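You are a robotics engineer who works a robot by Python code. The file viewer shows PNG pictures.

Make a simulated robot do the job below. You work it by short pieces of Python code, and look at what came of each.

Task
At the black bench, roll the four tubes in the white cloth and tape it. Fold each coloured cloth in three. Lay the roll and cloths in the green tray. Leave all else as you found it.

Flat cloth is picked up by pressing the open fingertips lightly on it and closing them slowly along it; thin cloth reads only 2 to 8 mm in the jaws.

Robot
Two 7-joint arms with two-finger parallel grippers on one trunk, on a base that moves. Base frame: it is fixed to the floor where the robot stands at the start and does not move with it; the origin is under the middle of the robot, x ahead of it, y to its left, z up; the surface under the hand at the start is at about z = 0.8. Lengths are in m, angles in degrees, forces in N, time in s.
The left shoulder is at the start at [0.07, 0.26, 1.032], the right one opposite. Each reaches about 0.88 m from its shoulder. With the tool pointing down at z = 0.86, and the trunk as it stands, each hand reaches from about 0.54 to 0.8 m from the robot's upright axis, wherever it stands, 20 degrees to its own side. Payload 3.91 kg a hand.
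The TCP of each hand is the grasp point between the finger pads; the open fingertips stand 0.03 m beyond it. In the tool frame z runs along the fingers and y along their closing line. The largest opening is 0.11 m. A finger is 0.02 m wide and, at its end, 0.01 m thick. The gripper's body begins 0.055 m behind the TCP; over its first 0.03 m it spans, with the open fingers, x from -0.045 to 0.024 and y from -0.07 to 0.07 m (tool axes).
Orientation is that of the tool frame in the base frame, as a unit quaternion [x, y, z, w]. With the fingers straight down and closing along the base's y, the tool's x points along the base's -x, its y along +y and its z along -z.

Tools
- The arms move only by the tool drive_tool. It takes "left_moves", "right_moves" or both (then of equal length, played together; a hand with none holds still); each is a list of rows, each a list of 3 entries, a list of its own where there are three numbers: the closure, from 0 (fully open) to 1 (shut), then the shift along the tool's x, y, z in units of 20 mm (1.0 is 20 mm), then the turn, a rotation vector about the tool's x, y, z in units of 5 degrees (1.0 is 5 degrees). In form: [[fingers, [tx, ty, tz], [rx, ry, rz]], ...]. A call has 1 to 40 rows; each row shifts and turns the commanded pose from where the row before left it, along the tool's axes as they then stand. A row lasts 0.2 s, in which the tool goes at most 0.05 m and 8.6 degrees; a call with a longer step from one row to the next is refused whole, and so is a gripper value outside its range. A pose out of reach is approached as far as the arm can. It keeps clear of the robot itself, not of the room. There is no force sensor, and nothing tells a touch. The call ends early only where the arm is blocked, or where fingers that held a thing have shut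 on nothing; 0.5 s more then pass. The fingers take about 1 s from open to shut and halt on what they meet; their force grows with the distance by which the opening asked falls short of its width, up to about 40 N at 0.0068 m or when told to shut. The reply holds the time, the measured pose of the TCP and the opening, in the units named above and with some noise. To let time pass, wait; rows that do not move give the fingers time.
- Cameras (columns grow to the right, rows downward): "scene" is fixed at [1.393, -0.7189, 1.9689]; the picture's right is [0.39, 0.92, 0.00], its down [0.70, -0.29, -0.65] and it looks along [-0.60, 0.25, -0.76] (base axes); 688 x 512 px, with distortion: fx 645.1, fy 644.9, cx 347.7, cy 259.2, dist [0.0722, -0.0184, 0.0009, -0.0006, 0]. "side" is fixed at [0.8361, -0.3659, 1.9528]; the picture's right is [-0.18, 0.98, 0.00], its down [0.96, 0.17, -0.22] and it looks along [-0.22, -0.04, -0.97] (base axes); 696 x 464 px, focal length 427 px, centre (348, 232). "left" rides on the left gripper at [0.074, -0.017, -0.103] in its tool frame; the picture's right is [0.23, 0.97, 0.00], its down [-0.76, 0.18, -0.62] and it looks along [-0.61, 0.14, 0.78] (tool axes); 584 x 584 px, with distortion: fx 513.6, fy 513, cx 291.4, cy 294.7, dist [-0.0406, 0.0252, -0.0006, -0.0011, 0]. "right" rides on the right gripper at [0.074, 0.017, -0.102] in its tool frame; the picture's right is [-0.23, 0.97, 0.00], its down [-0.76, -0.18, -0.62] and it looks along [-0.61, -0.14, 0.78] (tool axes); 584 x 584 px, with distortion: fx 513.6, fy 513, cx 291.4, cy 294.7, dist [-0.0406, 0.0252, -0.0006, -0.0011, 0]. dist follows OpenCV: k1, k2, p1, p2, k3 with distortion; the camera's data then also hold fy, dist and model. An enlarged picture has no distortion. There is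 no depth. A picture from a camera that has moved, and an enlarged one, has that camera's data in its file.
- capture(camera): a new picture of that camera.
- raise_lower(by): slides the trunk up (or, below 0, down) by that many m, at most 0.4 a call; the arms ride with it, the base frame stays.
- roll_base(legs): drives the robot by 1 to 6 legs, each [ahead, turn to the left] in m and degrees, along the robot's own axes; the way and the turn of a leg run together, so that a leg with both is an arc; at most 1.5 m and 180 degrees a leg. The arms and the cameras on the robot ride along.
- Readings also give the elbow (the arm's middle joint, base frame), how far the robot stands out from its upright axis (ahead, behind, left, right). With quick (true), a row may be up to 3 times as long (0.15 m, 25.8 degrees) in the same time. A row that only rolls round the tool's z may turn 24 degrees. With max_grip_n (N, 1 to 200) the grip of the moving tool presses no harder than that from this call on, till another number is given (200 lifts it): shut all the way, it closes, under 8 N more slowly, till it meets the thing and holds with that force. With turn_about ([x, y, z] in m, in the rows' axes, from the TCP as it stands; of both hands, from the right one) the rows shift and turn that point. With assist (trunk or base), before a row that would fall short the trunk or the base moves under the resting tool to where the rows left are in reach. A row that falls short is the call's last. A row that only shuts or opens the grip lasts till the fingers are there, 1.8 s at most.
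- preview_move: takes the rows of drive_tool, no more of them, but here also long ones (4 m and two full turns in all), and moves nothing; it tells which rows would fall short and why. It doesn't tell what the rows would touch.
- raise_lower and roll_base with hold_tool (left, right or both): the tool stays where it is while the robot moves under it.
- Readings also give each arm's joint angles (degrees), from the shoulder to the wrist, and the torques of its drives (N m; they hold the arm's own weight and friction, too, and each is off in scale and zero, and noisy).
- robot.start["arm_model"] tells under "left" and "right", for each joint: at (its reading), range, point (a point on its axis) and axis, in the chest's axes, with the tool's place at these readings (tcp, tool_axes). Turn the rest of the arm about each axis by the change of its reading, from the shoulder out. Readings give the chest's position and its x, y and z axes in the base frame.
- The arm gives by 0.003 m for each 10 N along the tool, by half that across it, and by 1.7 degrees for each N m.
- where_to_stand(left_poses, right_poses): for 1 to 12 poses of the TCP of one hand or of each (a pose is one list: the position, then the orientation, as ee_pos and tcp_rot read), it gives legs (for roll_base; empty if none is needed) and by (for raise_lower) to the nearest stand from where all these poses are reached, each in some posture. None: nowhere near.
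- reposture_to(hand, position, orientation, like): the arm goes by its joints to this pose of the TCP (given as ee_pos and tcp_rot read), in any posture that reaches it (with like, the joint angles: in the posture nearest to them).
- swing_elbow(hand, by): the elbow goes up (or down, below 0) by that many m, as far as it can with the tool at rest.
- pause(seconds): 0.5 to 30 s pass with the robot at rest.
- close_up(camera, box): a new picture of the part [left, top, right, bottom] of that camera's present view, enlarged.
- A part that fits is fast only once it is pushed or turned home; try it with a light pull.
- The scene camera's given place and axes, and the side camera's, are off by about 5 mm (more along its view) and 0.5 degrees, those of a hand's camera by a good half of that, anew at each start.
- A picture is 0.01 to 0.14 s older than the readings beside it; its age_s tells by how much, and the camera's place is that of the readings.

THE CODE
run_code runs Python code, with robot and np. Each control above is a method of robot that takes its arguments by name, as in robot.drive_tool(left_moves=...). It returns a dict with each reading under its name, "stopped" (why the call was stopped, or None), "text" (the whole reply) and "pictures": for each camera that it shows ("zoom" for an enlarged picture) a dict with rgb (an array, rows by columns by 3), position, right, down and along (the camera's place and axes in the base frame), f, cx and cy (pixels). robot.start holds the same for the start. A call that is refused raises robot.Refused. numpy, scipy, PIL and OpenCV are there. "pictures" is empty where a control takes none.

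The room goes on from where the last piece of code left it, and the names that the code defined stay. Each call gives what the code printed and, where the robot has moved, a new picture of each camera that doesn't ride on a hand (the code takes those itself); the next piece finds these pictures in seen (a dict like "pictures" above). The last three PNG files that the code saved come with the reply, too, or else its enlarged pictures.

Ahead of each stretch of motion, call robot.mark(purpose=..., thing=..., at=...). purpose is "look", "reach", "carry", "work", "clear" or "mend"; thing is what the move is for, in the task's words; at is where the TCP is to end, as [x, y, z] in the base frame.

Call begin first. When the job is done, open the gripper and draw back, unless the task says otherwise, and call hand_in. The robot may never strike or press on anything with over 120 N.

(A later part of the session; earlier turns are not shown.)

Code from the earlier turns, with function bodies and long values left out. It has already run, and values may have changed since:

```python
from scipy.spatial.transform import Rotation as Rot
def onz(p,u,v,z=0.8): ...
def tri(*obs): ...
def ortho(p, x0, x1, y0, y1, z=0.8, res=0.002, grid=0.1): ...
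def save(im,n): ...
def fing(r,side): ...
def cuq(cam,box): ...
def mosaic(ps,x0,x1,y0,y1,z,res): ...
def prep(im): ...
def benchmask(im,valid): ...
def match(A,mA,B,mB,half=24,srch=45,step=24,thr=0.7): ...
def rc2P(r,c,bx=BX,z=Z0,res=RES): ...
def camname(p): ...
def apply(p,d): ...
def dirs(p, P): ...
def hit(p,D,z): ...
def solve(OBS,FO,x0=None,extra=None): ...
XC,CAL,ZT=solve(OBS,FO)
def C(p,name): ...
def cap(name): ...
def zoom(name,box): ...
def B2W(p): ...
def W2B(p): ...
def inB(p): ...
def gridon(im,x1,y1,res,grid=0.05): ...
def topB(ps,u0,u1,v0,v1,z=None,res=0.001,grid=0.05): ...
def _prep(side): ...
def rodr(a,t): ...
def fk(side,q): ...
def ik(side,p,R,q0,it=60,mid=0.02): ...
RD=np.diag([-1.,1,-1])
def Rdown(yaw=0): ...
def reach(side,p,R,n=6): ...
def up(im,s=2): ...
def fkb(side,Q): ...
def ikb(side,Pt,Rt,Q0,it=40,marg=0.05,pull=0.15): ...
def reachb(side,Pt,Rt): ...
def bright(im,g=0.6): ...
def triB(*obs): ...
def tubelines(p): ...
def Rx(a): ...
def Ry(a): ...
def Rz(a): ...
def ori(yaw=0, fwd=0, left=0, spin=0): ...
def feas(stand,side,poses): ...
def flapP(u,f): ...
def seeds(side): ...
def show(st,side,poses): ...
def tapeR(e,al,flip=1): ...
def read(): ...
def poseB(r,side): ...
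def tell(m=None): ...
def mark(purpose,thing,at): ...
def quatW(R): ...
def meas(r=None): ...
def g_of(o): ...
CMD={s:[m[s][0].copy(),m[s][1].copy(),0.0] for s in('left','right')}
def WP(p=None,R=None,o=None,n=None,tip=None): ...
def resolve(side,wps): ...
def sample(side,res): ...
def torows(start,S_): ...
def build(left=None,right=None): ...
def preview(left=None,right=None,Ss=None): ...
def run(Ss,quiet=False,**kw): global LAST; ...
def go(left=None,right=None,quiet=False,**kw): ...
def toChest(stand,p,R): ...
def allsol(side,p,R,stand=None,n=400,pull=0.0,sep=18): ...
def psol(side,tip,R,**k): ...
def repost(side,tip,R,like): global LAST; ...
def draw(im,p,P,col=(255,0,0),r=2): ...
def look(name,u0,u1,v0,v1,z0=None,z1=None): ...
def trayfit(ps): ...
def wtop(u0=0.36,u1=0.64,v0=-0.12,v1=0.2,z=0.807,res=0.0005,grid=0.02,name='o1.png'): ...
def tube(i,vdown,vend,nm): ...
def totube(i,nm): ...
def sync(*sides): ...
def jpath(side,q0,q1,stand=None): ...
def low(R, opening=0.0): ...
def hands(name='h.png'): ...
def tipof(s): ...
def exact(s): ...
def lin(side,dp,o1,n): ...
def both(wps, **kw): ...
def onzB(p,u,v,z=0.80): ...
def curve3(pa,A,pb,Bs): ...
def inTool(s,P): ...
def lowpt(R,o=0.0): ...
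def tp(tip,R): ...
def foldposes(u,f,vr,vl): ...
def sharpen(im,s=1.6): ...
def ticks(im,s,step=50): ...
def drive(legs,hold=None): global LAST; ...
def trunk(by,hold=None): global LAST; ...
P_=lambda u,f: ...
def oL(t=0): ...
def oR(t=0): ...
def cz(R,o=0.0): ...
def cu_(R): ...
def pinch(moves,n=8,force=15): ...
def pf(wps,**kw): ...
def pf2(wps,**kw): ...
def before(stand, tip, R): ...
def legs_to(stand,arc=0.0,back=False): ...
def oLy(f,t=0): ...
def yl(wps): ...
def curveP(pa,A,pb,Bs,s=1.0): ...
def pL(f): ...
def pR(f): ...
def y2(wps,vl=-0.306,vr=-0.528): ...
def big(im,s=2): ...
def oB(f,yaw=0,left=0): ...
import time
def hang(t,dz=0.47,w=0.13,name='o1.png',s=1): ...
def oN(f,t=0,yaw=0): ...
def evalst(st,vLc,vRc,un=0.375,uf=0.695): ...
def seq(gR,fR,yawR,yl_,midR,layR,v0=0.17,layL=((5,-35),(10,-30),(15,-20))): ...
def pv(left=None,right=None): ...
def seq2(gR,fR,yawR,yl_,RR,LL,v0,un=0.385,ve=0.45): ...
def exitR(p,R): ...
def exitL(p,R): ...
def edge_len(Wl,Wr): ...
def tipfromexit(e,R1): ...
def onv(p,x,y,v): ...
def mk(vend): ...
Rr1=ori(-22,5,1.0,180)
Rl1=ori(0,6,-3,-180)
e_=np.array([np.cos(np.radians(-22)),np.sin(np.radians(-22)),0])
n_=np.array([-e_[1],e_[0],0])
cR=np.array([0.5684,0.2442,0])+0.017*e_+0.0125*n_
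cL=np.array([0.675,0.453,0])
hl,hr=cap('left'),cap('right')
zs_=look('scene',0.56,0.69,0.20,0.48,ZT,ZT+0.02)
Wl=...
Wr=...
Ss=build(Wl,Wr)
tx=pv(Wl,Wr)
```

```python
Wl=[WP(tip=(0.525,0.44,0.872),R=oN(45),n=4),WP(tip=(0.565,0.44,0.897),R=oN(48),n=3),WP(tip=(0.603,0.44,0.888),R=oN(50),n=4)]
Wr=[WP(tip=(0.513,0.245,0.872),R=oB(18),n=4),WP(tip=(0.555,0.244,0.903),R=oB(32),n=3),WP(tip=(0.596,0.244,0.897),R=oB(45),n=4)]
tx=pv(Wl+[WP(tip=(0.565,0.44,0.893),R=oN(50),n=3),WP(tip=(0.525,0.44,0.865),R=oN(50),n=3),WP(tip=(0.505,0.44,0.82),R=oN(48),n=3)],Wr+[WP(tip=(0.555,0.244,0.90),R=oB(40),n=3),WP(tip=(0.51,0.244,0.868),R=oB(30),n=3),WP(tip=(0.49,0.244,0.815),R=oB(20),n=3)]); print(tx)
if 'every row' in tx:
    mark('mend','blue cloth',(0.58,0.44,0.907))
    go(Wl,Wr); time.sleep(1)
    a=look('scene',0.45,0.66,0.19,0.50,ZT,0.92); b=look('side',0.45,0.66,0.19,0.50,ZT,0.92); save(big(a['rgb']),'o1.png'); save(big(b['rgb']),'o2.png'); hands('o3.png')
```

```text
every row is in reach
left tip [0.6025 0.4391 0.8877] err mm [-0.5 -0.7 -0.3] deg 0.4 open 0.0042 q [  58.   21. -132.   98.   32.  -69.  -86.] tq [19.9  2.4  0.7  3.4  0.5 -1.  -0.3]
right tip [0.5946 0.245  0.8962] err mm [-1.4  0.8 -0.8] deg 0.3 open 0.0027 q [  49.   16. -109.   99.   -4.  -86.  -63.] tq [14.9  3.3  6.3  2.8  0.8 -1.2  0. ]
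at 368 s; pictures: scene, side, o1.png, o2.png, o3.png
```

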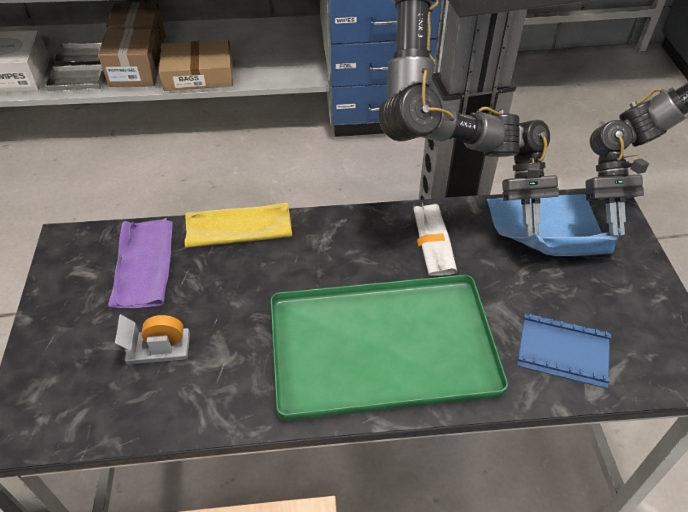

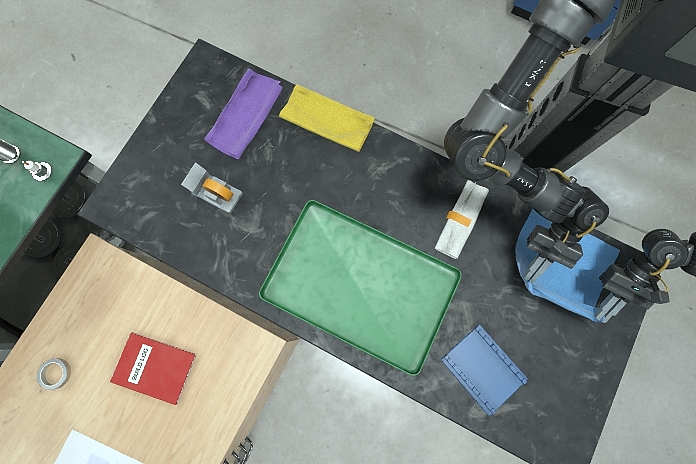

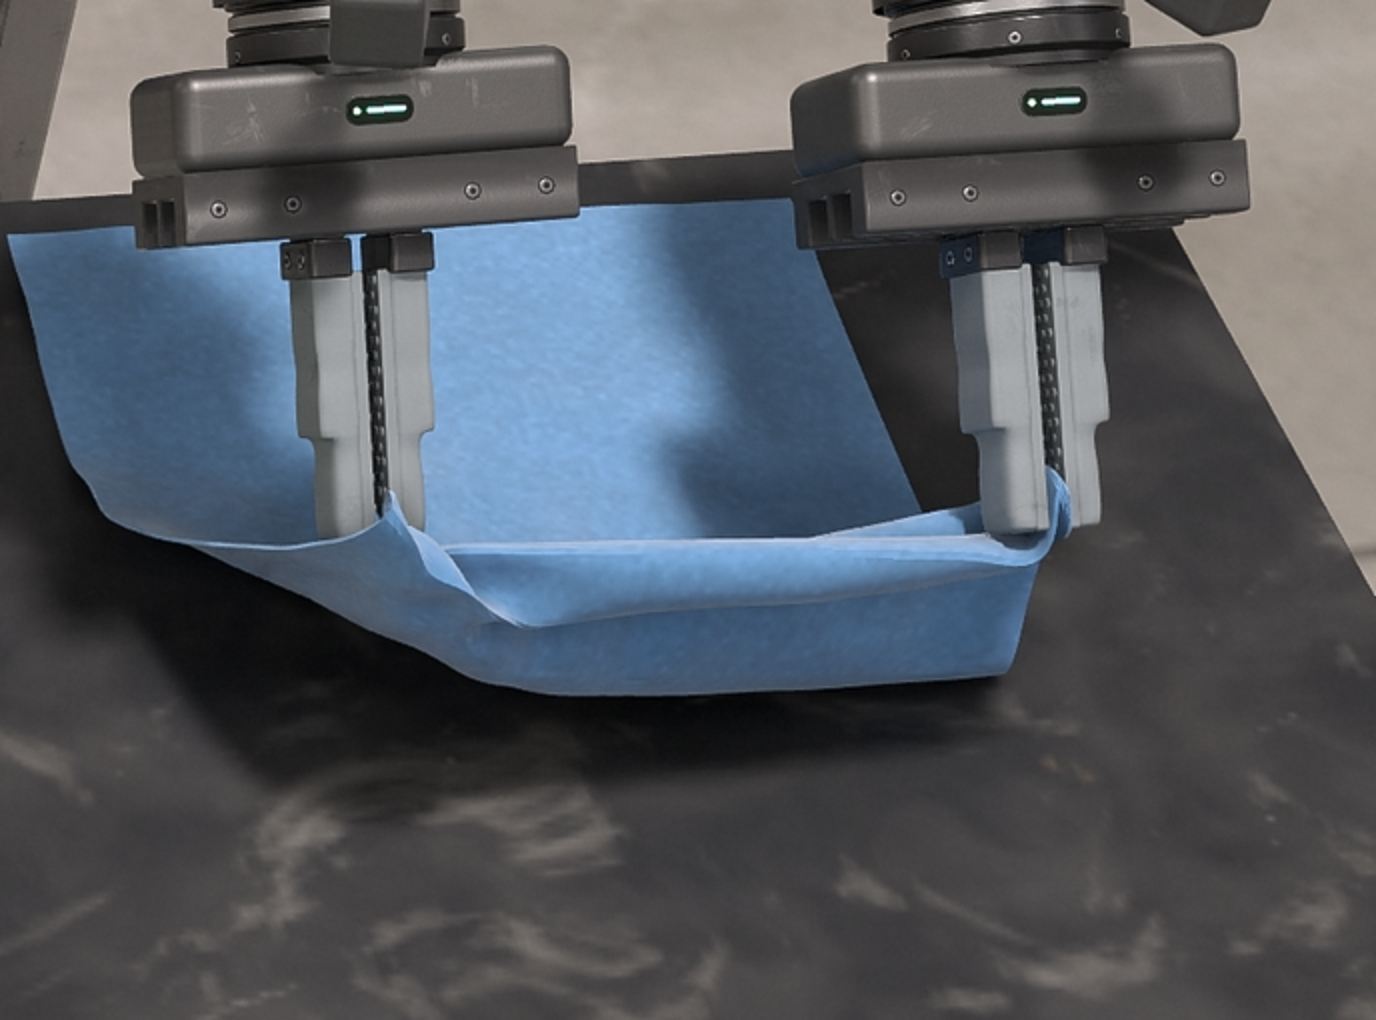

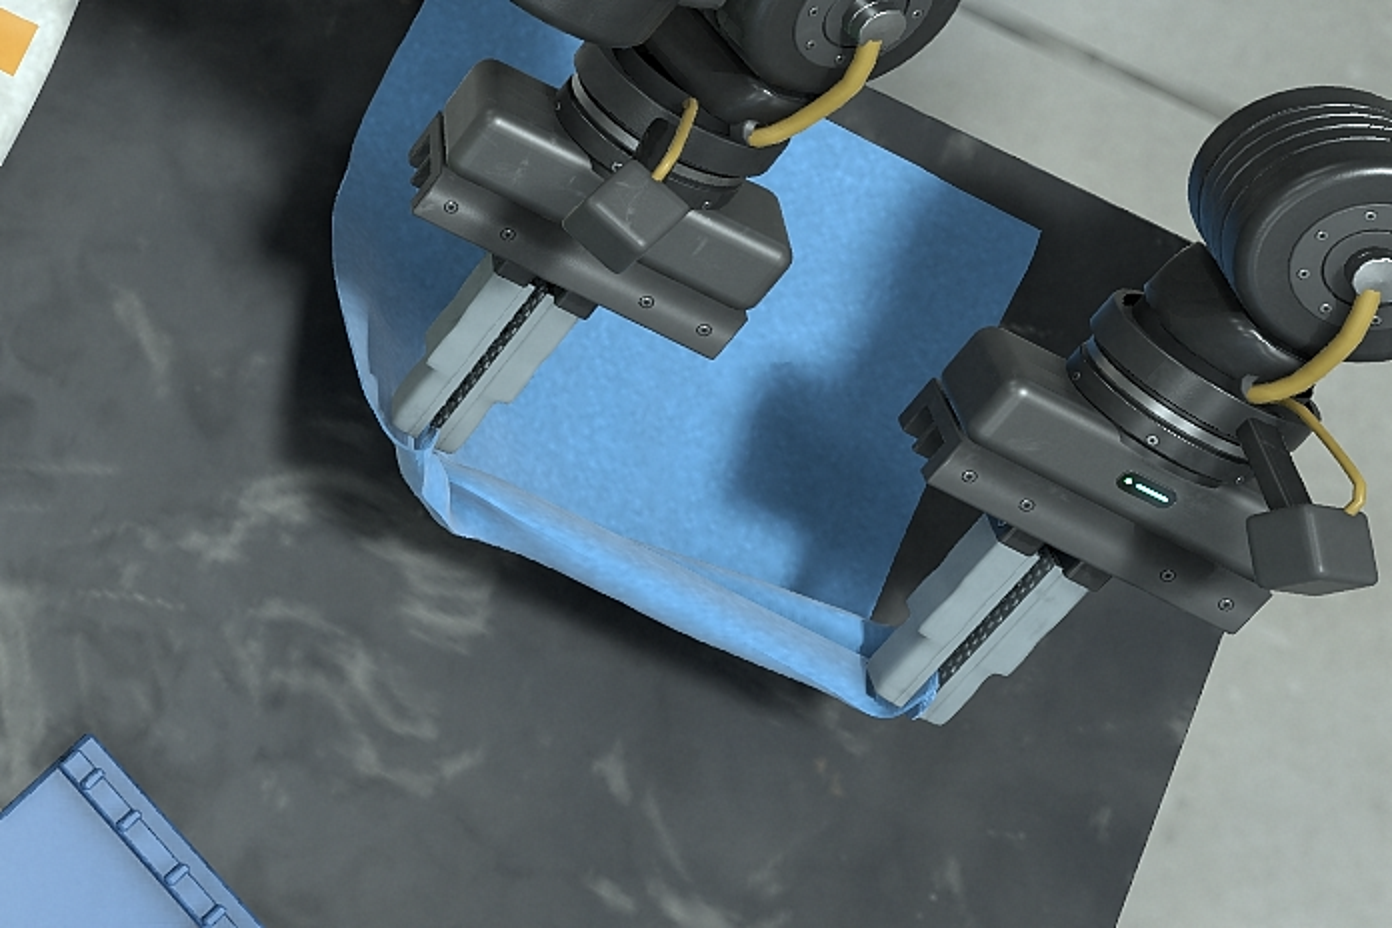

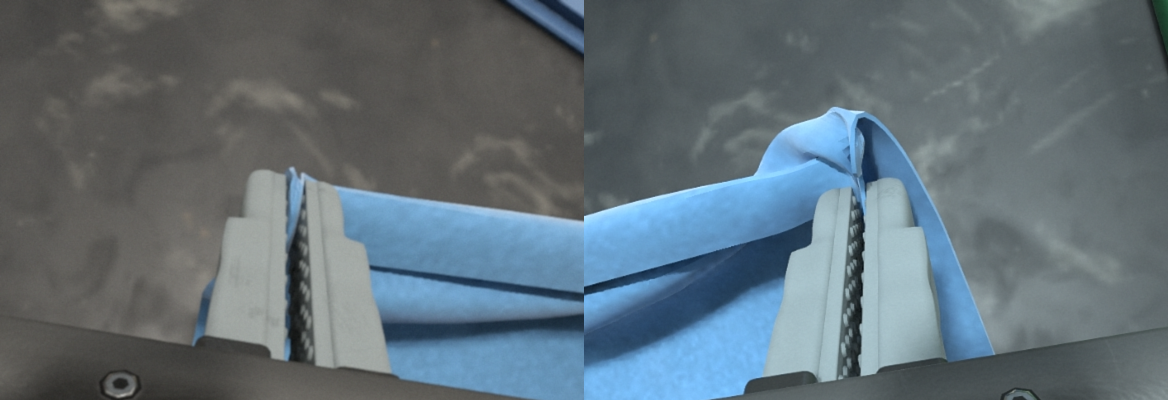

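```python
for sp in (-290,-270,-255):
  for f,t in ((45,-30),(35,-35),(30,-15),(50,-10)):
    Rl=ori(0,f,t,sp); Rm=ori(0,(f+50)/2,t/2,(sp-180)/2)
    Wl=[WP(tip=(0.60,0.44,0.892),R=Rm,n=6),WP(tip=(0.585,0.44,0.895),R=Rl,n=6),WP(tip=(0.545,0.44,0.87),n=3),WP(tip=(0.52,0.44,0.822),n=4)]
    Wr=[WP(tip=(0.592,0.244,0.90),R=oB(22),n=6),WP(tip=(0.578,0.244,0.903),R=oB(0),n=6),WP(tip=(0.535,0.244,0.873),n=3),WP(tip=(0.505,0.244,0.815),R=oB(5),n=4)]
    print(sp,f,t,pv(Wl,Wr)[:170].replace('\n',' '))
```

```text
-290 45 -30 left hand would fall short: row 18, 19, 21 (row 18: joint 3, 7 at its end (1 is at the shoulder); short by 0.018 m and 0.0 degrees; another posture of the arm reaches the
-290 35 -35 every row is in reach
-290 30 -15 every row is in reach
-290 50 -10 left hand would fall short: row 19, 20, 21, 23 (row 19: joint 3, 7 at its end (1 is at the shoulder); short by 0.012 m and 0.0 degrees; another posture of the arm reaches
-270 45 -30 every row is in reach
-270 35 -35 every row is in reach
-270 30 -15 every row is in reach
-270 50 -10 left hand would fall short: row 16, 17 (row 16: joint 3, 7 at its end (1 is at the shoulder); short by 0.009 m and 0.0 degrees; another posture of the arm reaches the las
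-255 45 -30 every row is in reach
-255 35 -35 every row is in reach
-255 30 -15 every row is in reach
-255 50 -10 every row is in reach
at 368 s; pictures: scene, side
```

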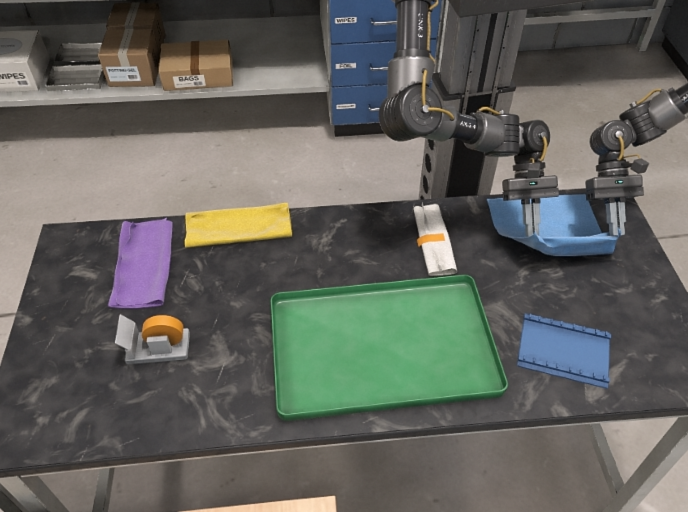

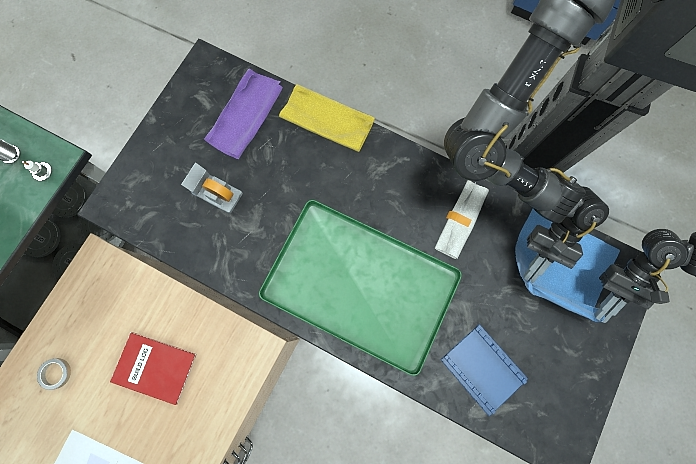

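```python
def oI(phi,t,sp=-270): return Ry(-phi)@Rx(t)@Rz(sp)@RD
def body_low(tip,R): return min((np.array(tip)+R@np.array([x,y,z]))[2] for x in(-0.045,0.024) for y in(-0.07,0.07) for z in(-0.085,-0.115))
Rl=oI(25,-50); Rm=Rot.from_matrix([CMD['left'][1],Rl]).mean().as_matrix()
Wl=[WP(tip=(0.60,0.438,0.892),R=Rm,n=7),WP(tip=(0.592,0.435,0.895),R=Rl,n=7)]
Wr=[WP(tip=(0.592,0.243,0.90),R=oB(22),n=7),WP(tip=(0.585,0.24,0.903),R=oB(-2),n=7)]
tx=pv(Wl+[WP(tip=(0.555,0.435,0.87),R=oI(35,-42),n=3),WP(tip=(0.53,0.435,0.826),R=ori(0,36,-35,-272),n=4)],Wr+[WP(tip=(0.545,0.24,0.873),n=3),WP(tip=(0.515,0.24,0.815),R=oB(5),n=4)]); print(tx,body_low((0.592,0.435,0.895),Rl),body_low((0.53,0.435,0.826),ori(0,36,-35,-272)))
if 'every row' in tx:
    mark('mend','blue cloth',(0.584,0.458,0.912))
    go(Wl,Wr); time.sleep(1)
    a=look('scene',0.45,0.66,0.19,0.50,ZT,0.92); b=look('side',0.45,0.66,0.19,0.50,ZT,0.92); save(big(a['rgb']),'o1.png'); save(big(b['rgb']),'o2.png'); hands('o3.png')
```

```text
every row is in reach 0.8836923700633961 0.822206439517503
left tip [0.5921 0.4342 0.8941] err mm [ 0.  -0.8 -1. ] deg 0.2 open 0.0038 q [  65.   33. -130.   81.   14.   14. -150.] tq [22.8  3.1  0.9  1.7  0.8  0.3 -0.4]
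right tip [0.5847 0.2402 0.902 ] err mm [-0.4  0.2 -1. ] deg 0.4 open 0.0027 q [  70.    8. -105.   80.  -69.  -15.  -12.] tq [20.3  1.2  6.4  0.1 -0.6 -0.  -0. ]
at 374 s; pictures: scene, side, o1.png, o2.png, o3.png
```

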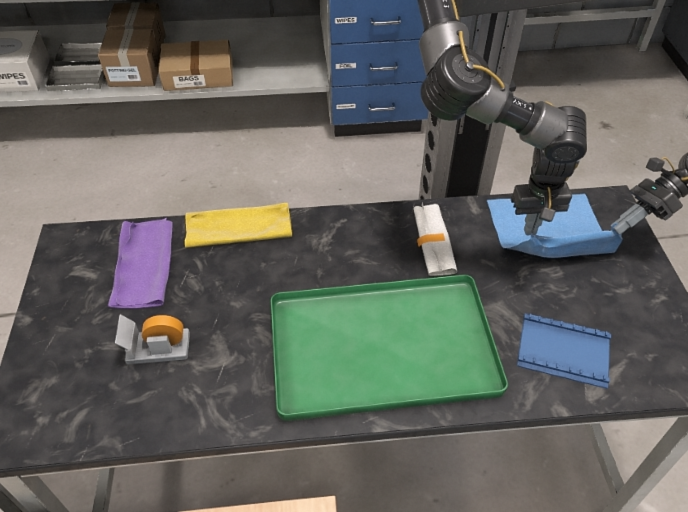

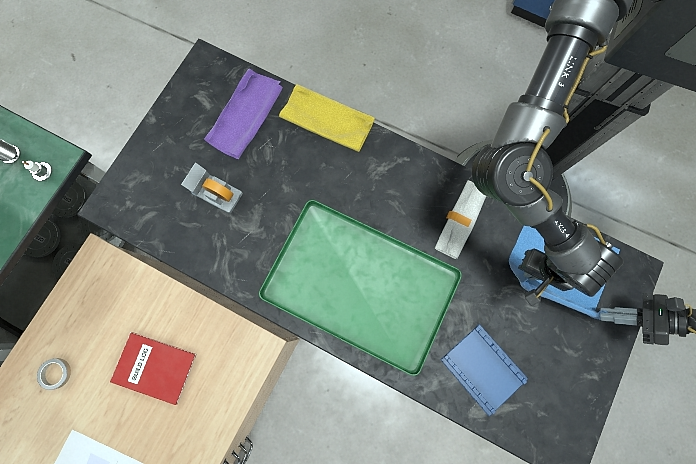

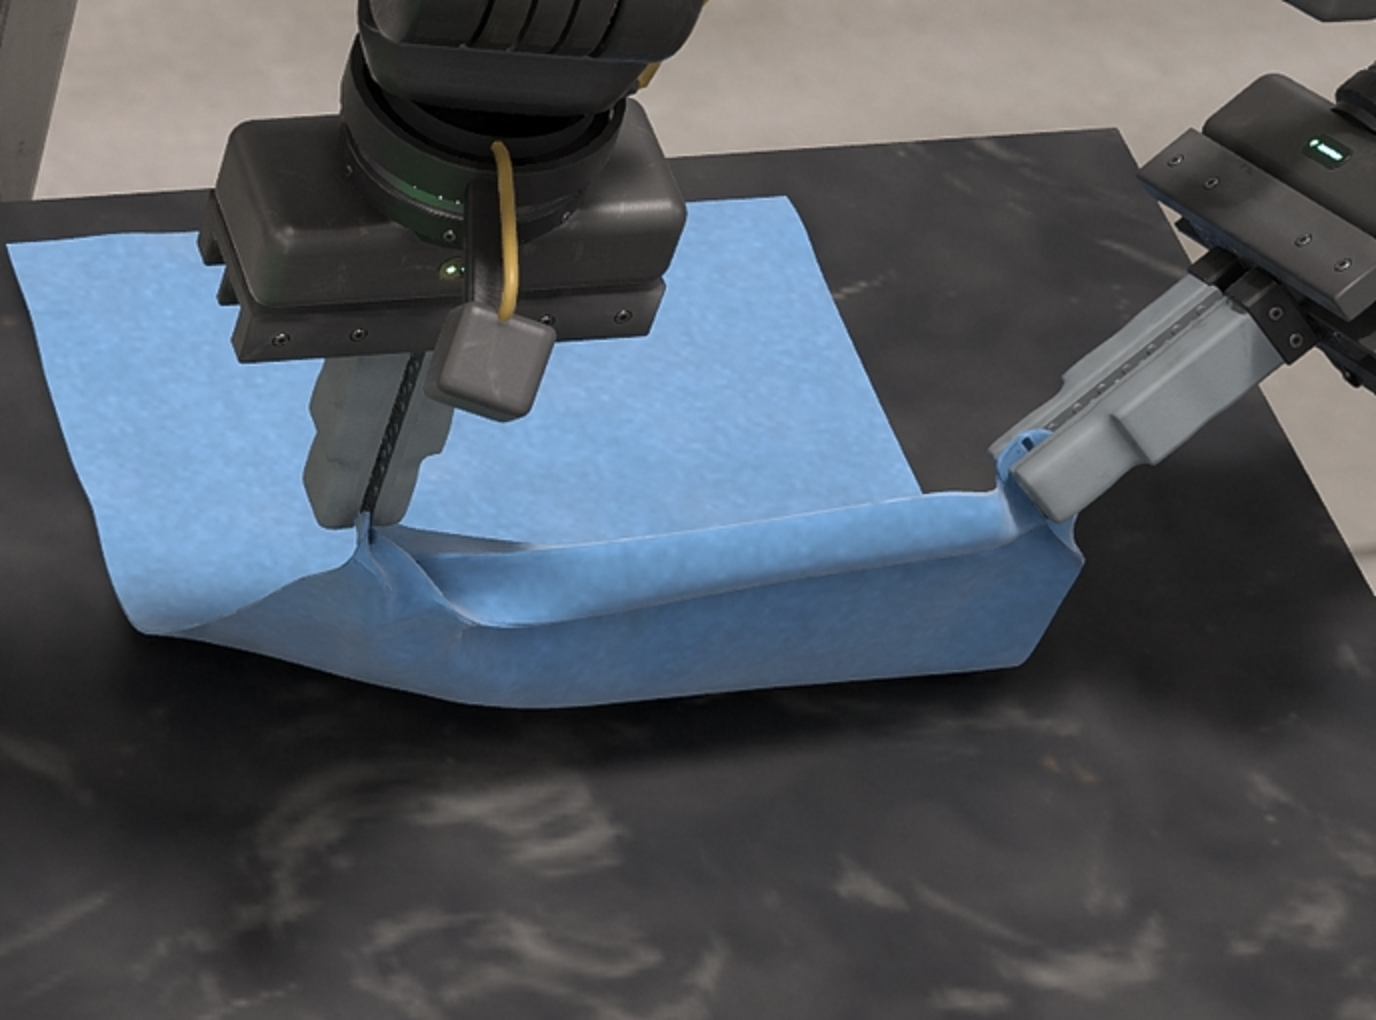

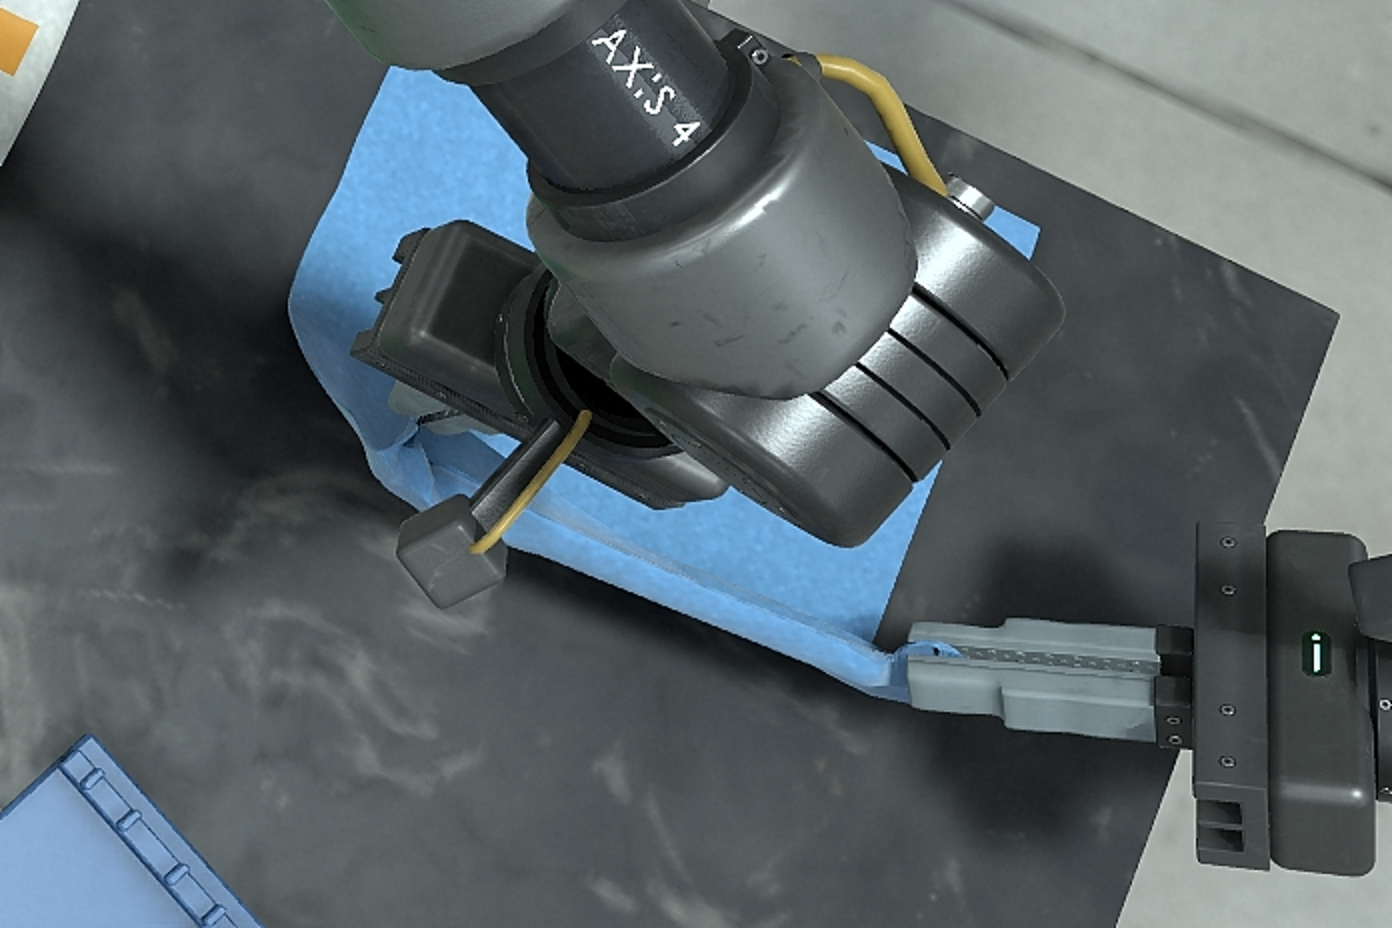

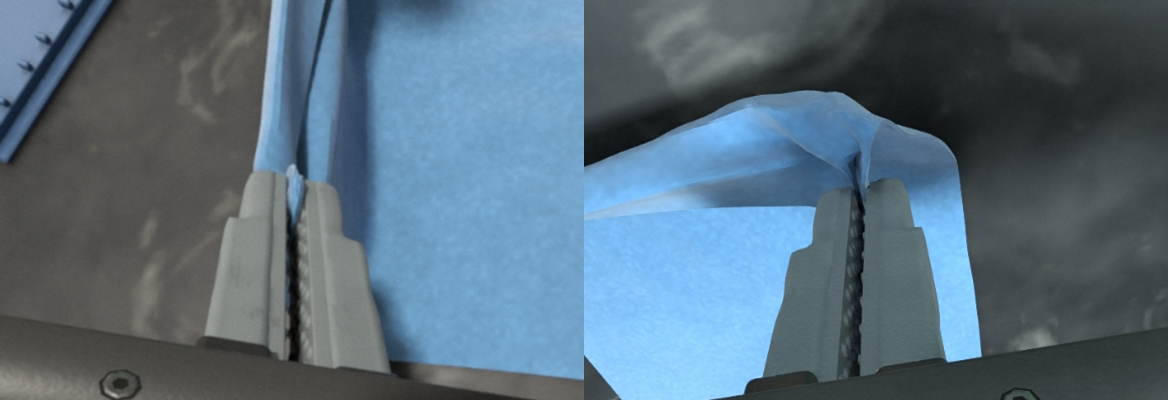

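```python
Wl=[WP(tip=(0.572,0.434,0.868),R=oI(35,-43),n=4),WP(tip=(0.545,0.434,0.832),R=ori(0,36,-35,-275),n=5)]
Wr=[WP(tip=(0.56,0.238,0.865),R=oB(-2),n=4),WP(tip=(0.528,0.237,0.822),R=oB(0),n=5)]
tx=pv(Wl,Wr); print(tx)
if 'every row' in tx:
    mark('work','blue cloth',(0.528,0.448,0.852))
    go(Wl,Wr); time.sleep(1)
    a,b=wtop(0.32,0.70,0.16,0.52,z=0.803,res=0.0006); save(big(a['rgb']),'o2.png'); hands('o3.png')
```

```text
every row is in reach
left tip [0.5442 0.4324 0.832 ] err mm [-0.7 -1.3 -0.1] deg 0.6 open 0.0038 q [  50.   33. -126.   91.   26.  -25. -159.] tq [17.6  5.   0.8  3.5  1.  -0.5 -0.4]
right tip [0.5281 0.2377 0.8218] err mm [ 0.2  0.6 -0.2] deg 0.4 open 0.0027 q [  60.    8. -109.   78.  -61.  -24.  -13.] tq [17.3  1.5  4.9  0.5 -1.  -0.1  0. ]
at 376 s; pictures: scene, side, o1.png, o2.png, o3.png
```

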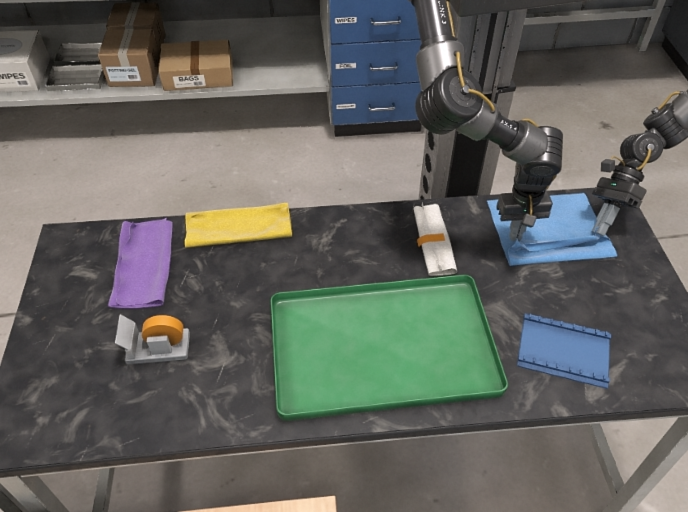

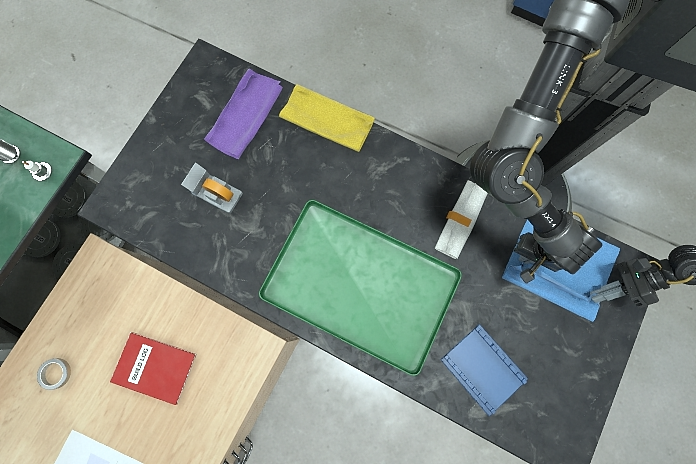

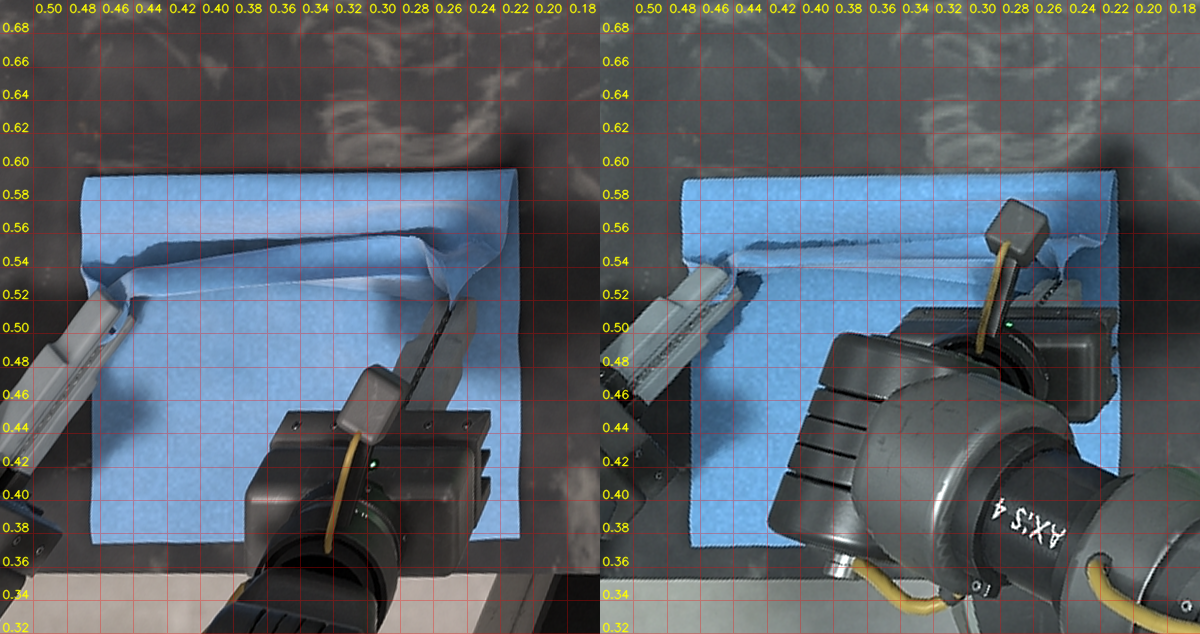

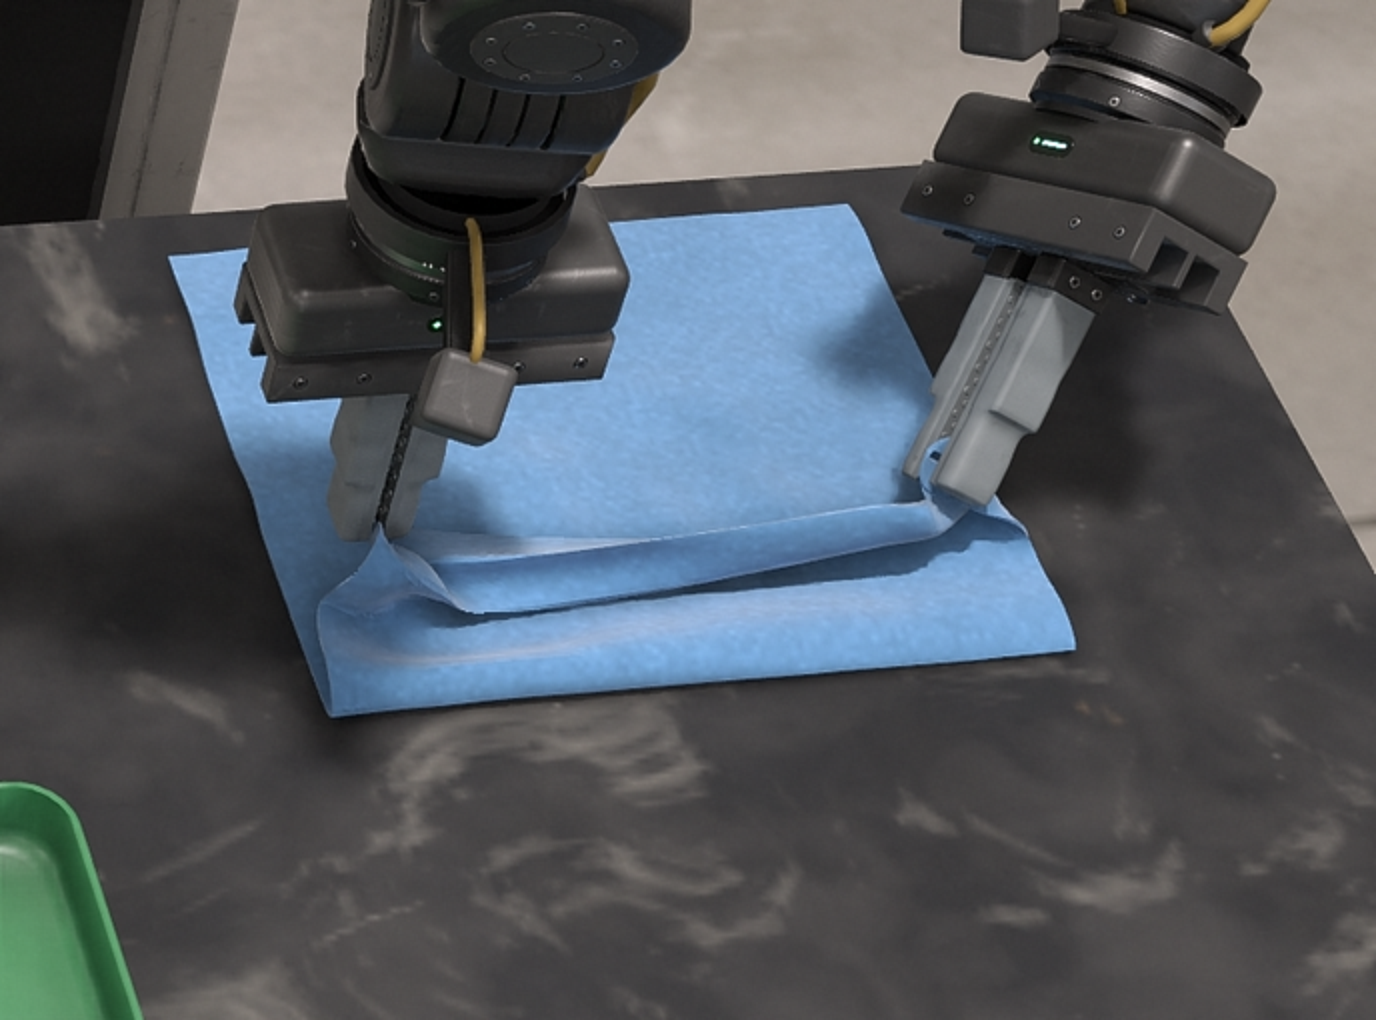

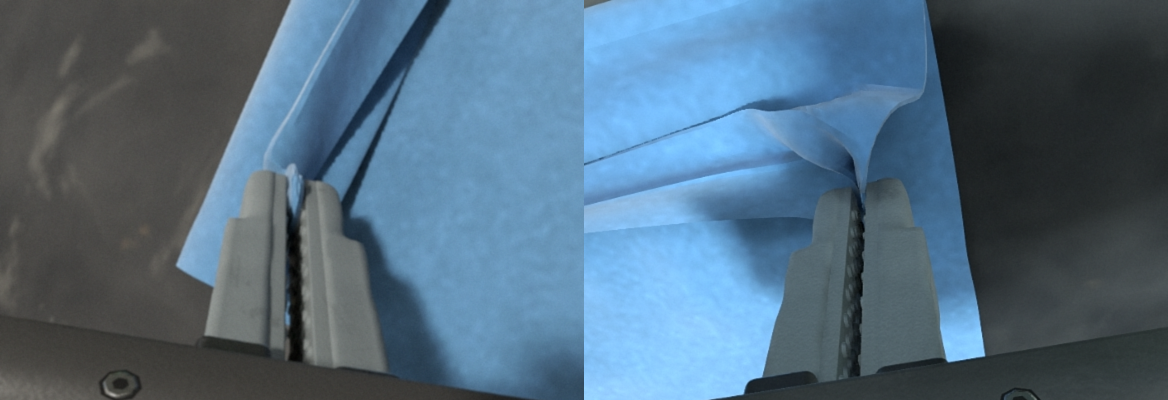

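```python
Wl=[WP(tip=(0.537,0.434,0.823),n=2),WP(tip=(0.535,0.435,0.824),o=0.022,n=3),WP(n=1),WP(tip=(0.512,0.452,0.862),R=ori(0,32,-28,-255),o=0.03,n=4)]
Wr=[WP(tip=(0.519,0.236,0.812),n=2),WP(tip=(0.518,0.234,0.812),o=0.022,n=3),WP(n=1),WP(tip=(0.505,0.23,0.862),R=oB(8),o=0.03,n=4)]
tx=pv(Wl,Wr); print(tx)
if 'every row' in tx:
    mark('clear','blue cloth',(0.497,0.464,0.884))
    go(Wl,Wr); time.sleep(1.5)
    a,b=wtop(0.32,0.70,0.16,0.52,z=0.803,res=0.0006); a2=look('scene',0.48,0.62,0.19,0.48); save(big(a2['rgb']),'o2.png'); hands('o3.png')
```

```text
every row is in reach
left tip [0.5118 0.453  0.8621] err mm [-0.2  1.1  0. ] deg 0.2 open 0.0308 q [  53.   39. -124.  105.   17.  -35. -143.] tq [17.5  3.3  1.4  5.7  0.8  0.4 -0.3]
right tip [0.5052 0.2303 0.8619] err mm [ 0.1  0.3 -0.1] deg 0.2 open 0.0308 q [  62.    9. -111.   96.  -68.  -38.    3.] tq [16.4 -1.4  6.6  1.8  0.1  0.  -0. ]
at 379 s; pictures: scene, side, o1.png, o2.png, o3.png
```

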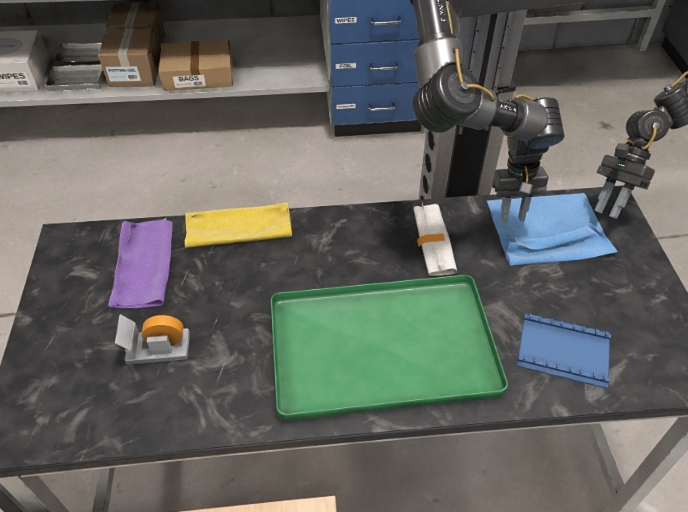

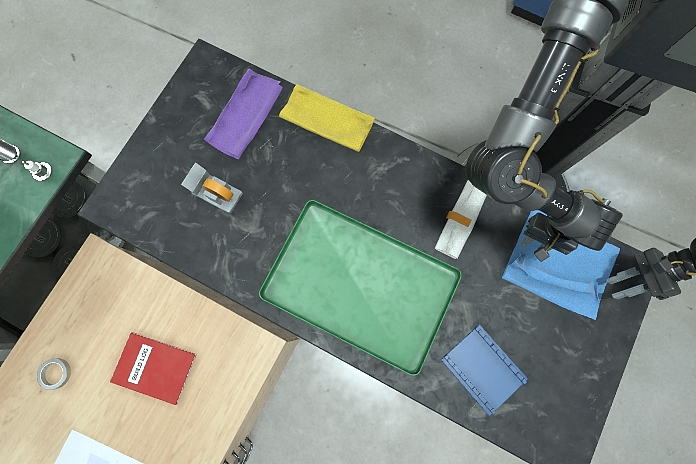

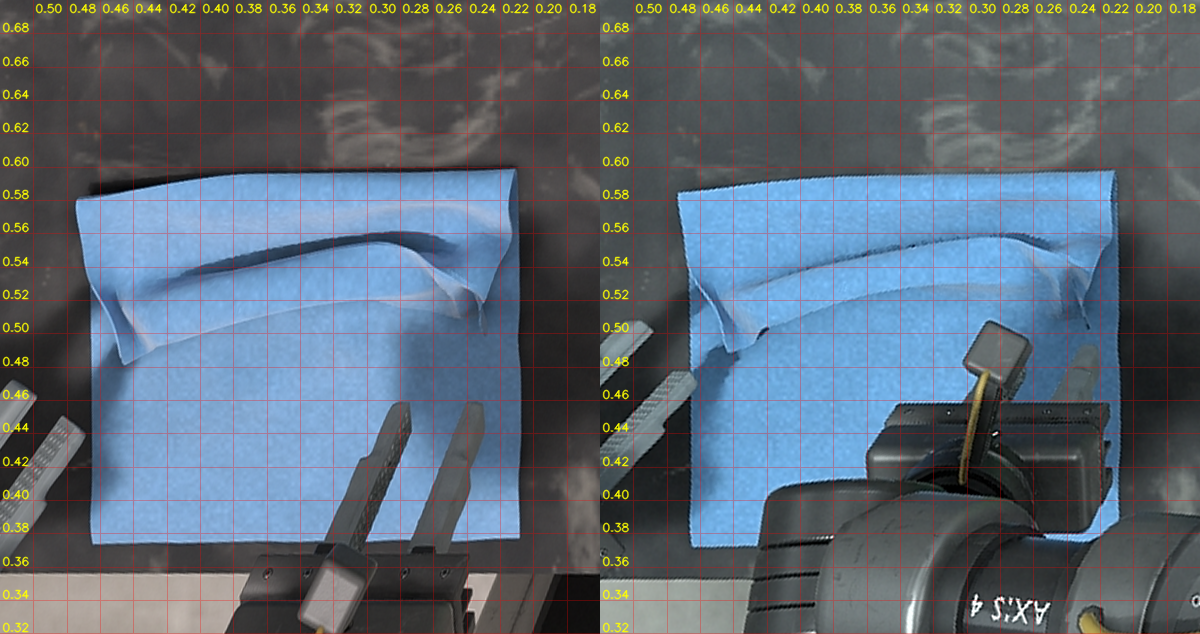

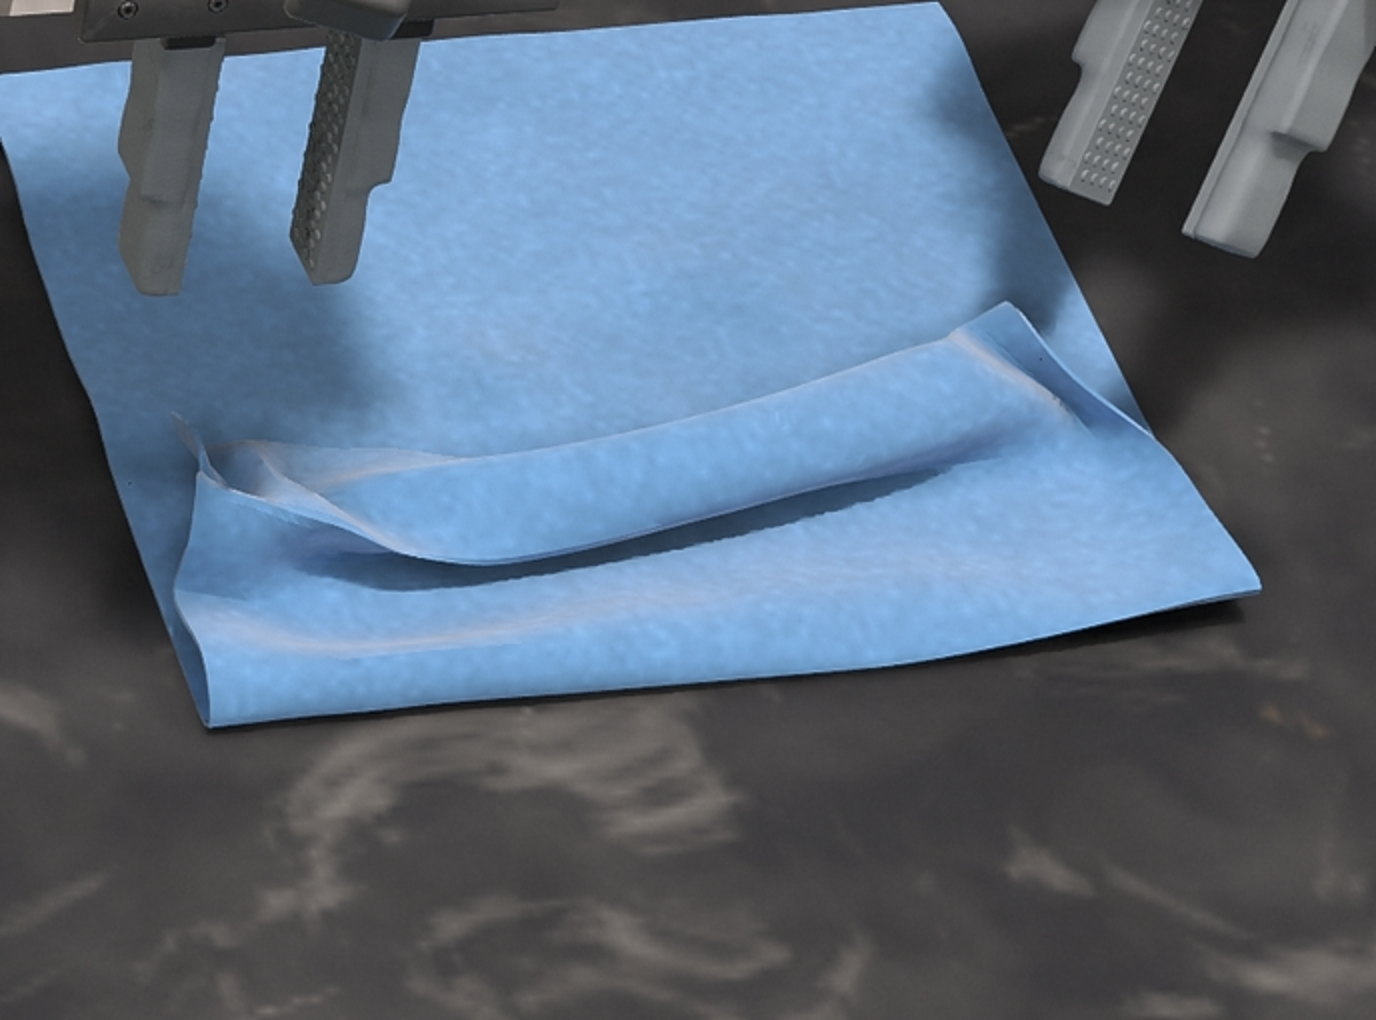

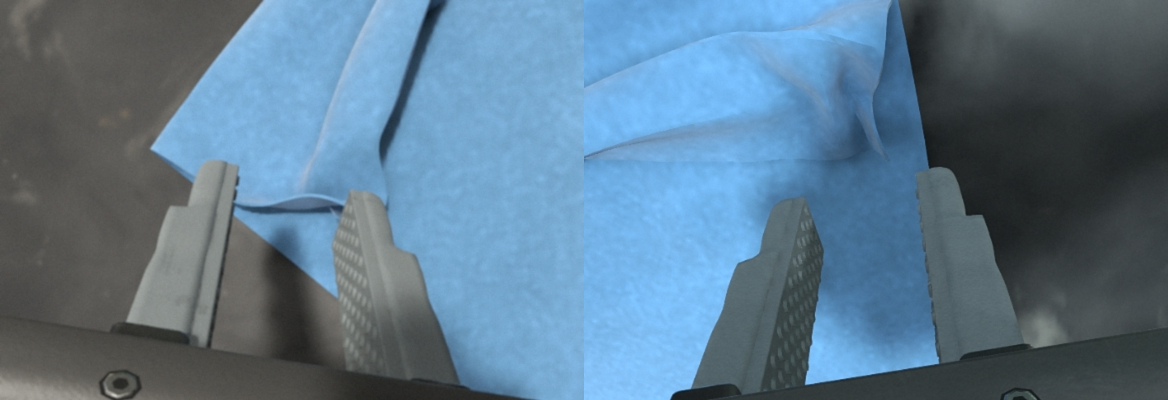

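```python
def qL(f,t=0): return ori(0,f,t,-270)
st=meas()['stand']
print('L stretch',show(st,'left',[tp((0.555,0.31,0.803),qL(0,t)) for t in (0,-5,-10)]))
for t in (0,-10,-20):
    print('t',t,'L',show(st,'left',[tp((u,0.445,z),qL(f,t)) for u,z,f in ((0.385,0.80,0),(0.48,0.90,-10),(0.57,0.82,-20),(0.57,0.82,-35))]),' L(pL)',show(st,'left',[tp((u,0.445,z),ori(0,f,t,-90)) for u,z,f in ((0.385,0.80,0),(0.48,0.90,-10),(0.57,0.82,-20),(0.57,0.82,-35))]),
      ' R',show(st,'right',[tp((u,0.225,z),ori(0,f,-t,90)) for u,z,f in ((0.385,0.80,0),(0.48,0.90,-10),(0.57,0.82,-20),(0.57,0.82,-35))]))
for tl,tr in ((0,0),(-5,5),(-8,10)):
    Wl=[WP(tip=(0.553,0.33,0.865),R=qL(3,-10),o=0.035,n=8),WP(tip=(0.555,0.312,0.803),R=qL(0,-4),n=5),WP(tip=(0.535,0.312,0.803),o=0.075,n=5),WP(tip=(0.52,0.33,0.85),n=3),WP(tip=(0.39,0.445,0.85),R=qL(0,tl),o=0.034,n=6),WP(tip=(0.387,0.445,0.80),n=3),WP(tip=(0.48,0.445,0.90),R=qL(-10,tl),n=5),WP(tip=(0.57,0.445,0.82),R=qL(-20,tl),n=5)]
    Wr=[WP(tip=(0.40,0.19,0.865),R=ori(0,5,12,120),o=0.034,n=8),WP(tip=(0.385,0.19,0.86),R=ori(0,0,12,90),n=5),WP(n=5),WP(n=3),WP(tip=(0.387,0.225,0.84),R=ori(0,0,tr,90),n=6),WP(tip=(0.387,0.225,0.80),n=3),WP(tip=(0.48,0.225,0.90),R=ori(0,-10,tr,90),n=5),WP(tip=(0.57,0.225,0.82),R=ori(0,-20,tr,90),n=5)]
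    print(tl,tr,pv(Wl,Wr)[:420])
```

```text
L stretch 17 21 24
t 0 L 24 17 17  .  L(pL) 24 18 17  .  R 24  . 14 12
t -10 L 32 21 19  .  L(pL) 35 23 21  .  R 24  . 10 14
t -20 L 26 25 19  .  L(pL) 42 29 26  .  R 23  2  9 16
0 0 every row is in reach
-5 5 every row is in reach
-8 10 every row is in reach
at 379 s; pictures: scene, side
```

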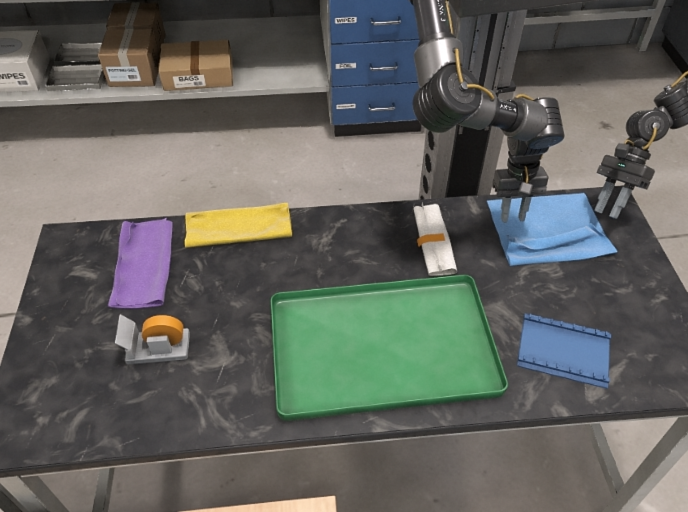

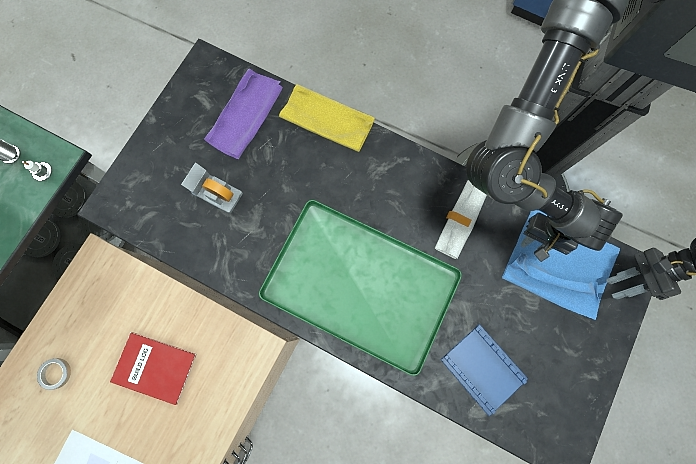

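```python
Wl=[WP(tip=(0.551,0.325,0.862),R=qL(3,-10),o=0.036,n=8),WP(tip=(0.554,0.303,0.8025),R=qL(0,-4),n=6)]
Wr=[WP(tip=(0.41,0.195,0.868),R=ori(0,5,10,125),o=0.034,n=8),WP(tip=(0.385,0.19,0.86),R=ori(0,0,10,90),n=6)]
tx=pv(Wl,Wr); print(tx)
if 'every row' in tx:
    mark('mend','blue cloth',(0.554,0.305,0.8325))
    go(Wl,Wr)
    hl=cap('left'); save(big(hl['rgb'][:400]),'o1.png'); a2=look('scene',0.48,0.62,0.19,0.48); save(big(a2['rgb']),'o2.png')
```

```text
every row is in reach
left tip [0.5535 0.3037 0.8032] err mm [-0.5  0.8  0.7] deg 0.3 open 0.0357 q [  63.   -7. -123.   60.  -49.   -8. -116.] tq [22.8 -4.2  1.5  2.4 -0.2  0.1 -0.3]
right tip [0.3854 0.1902 0.8599] err mm [ 0.3  0.3 -0.1] deg 0.3 open 0.0338 q [ 45.  25. -98. 115. -67. -49.  85.] tq [12.   2.1  5.2  4.1  0.4  0.1 -0.1]
at 382 s; pictures: scene, side, o1.png, o2.png
```

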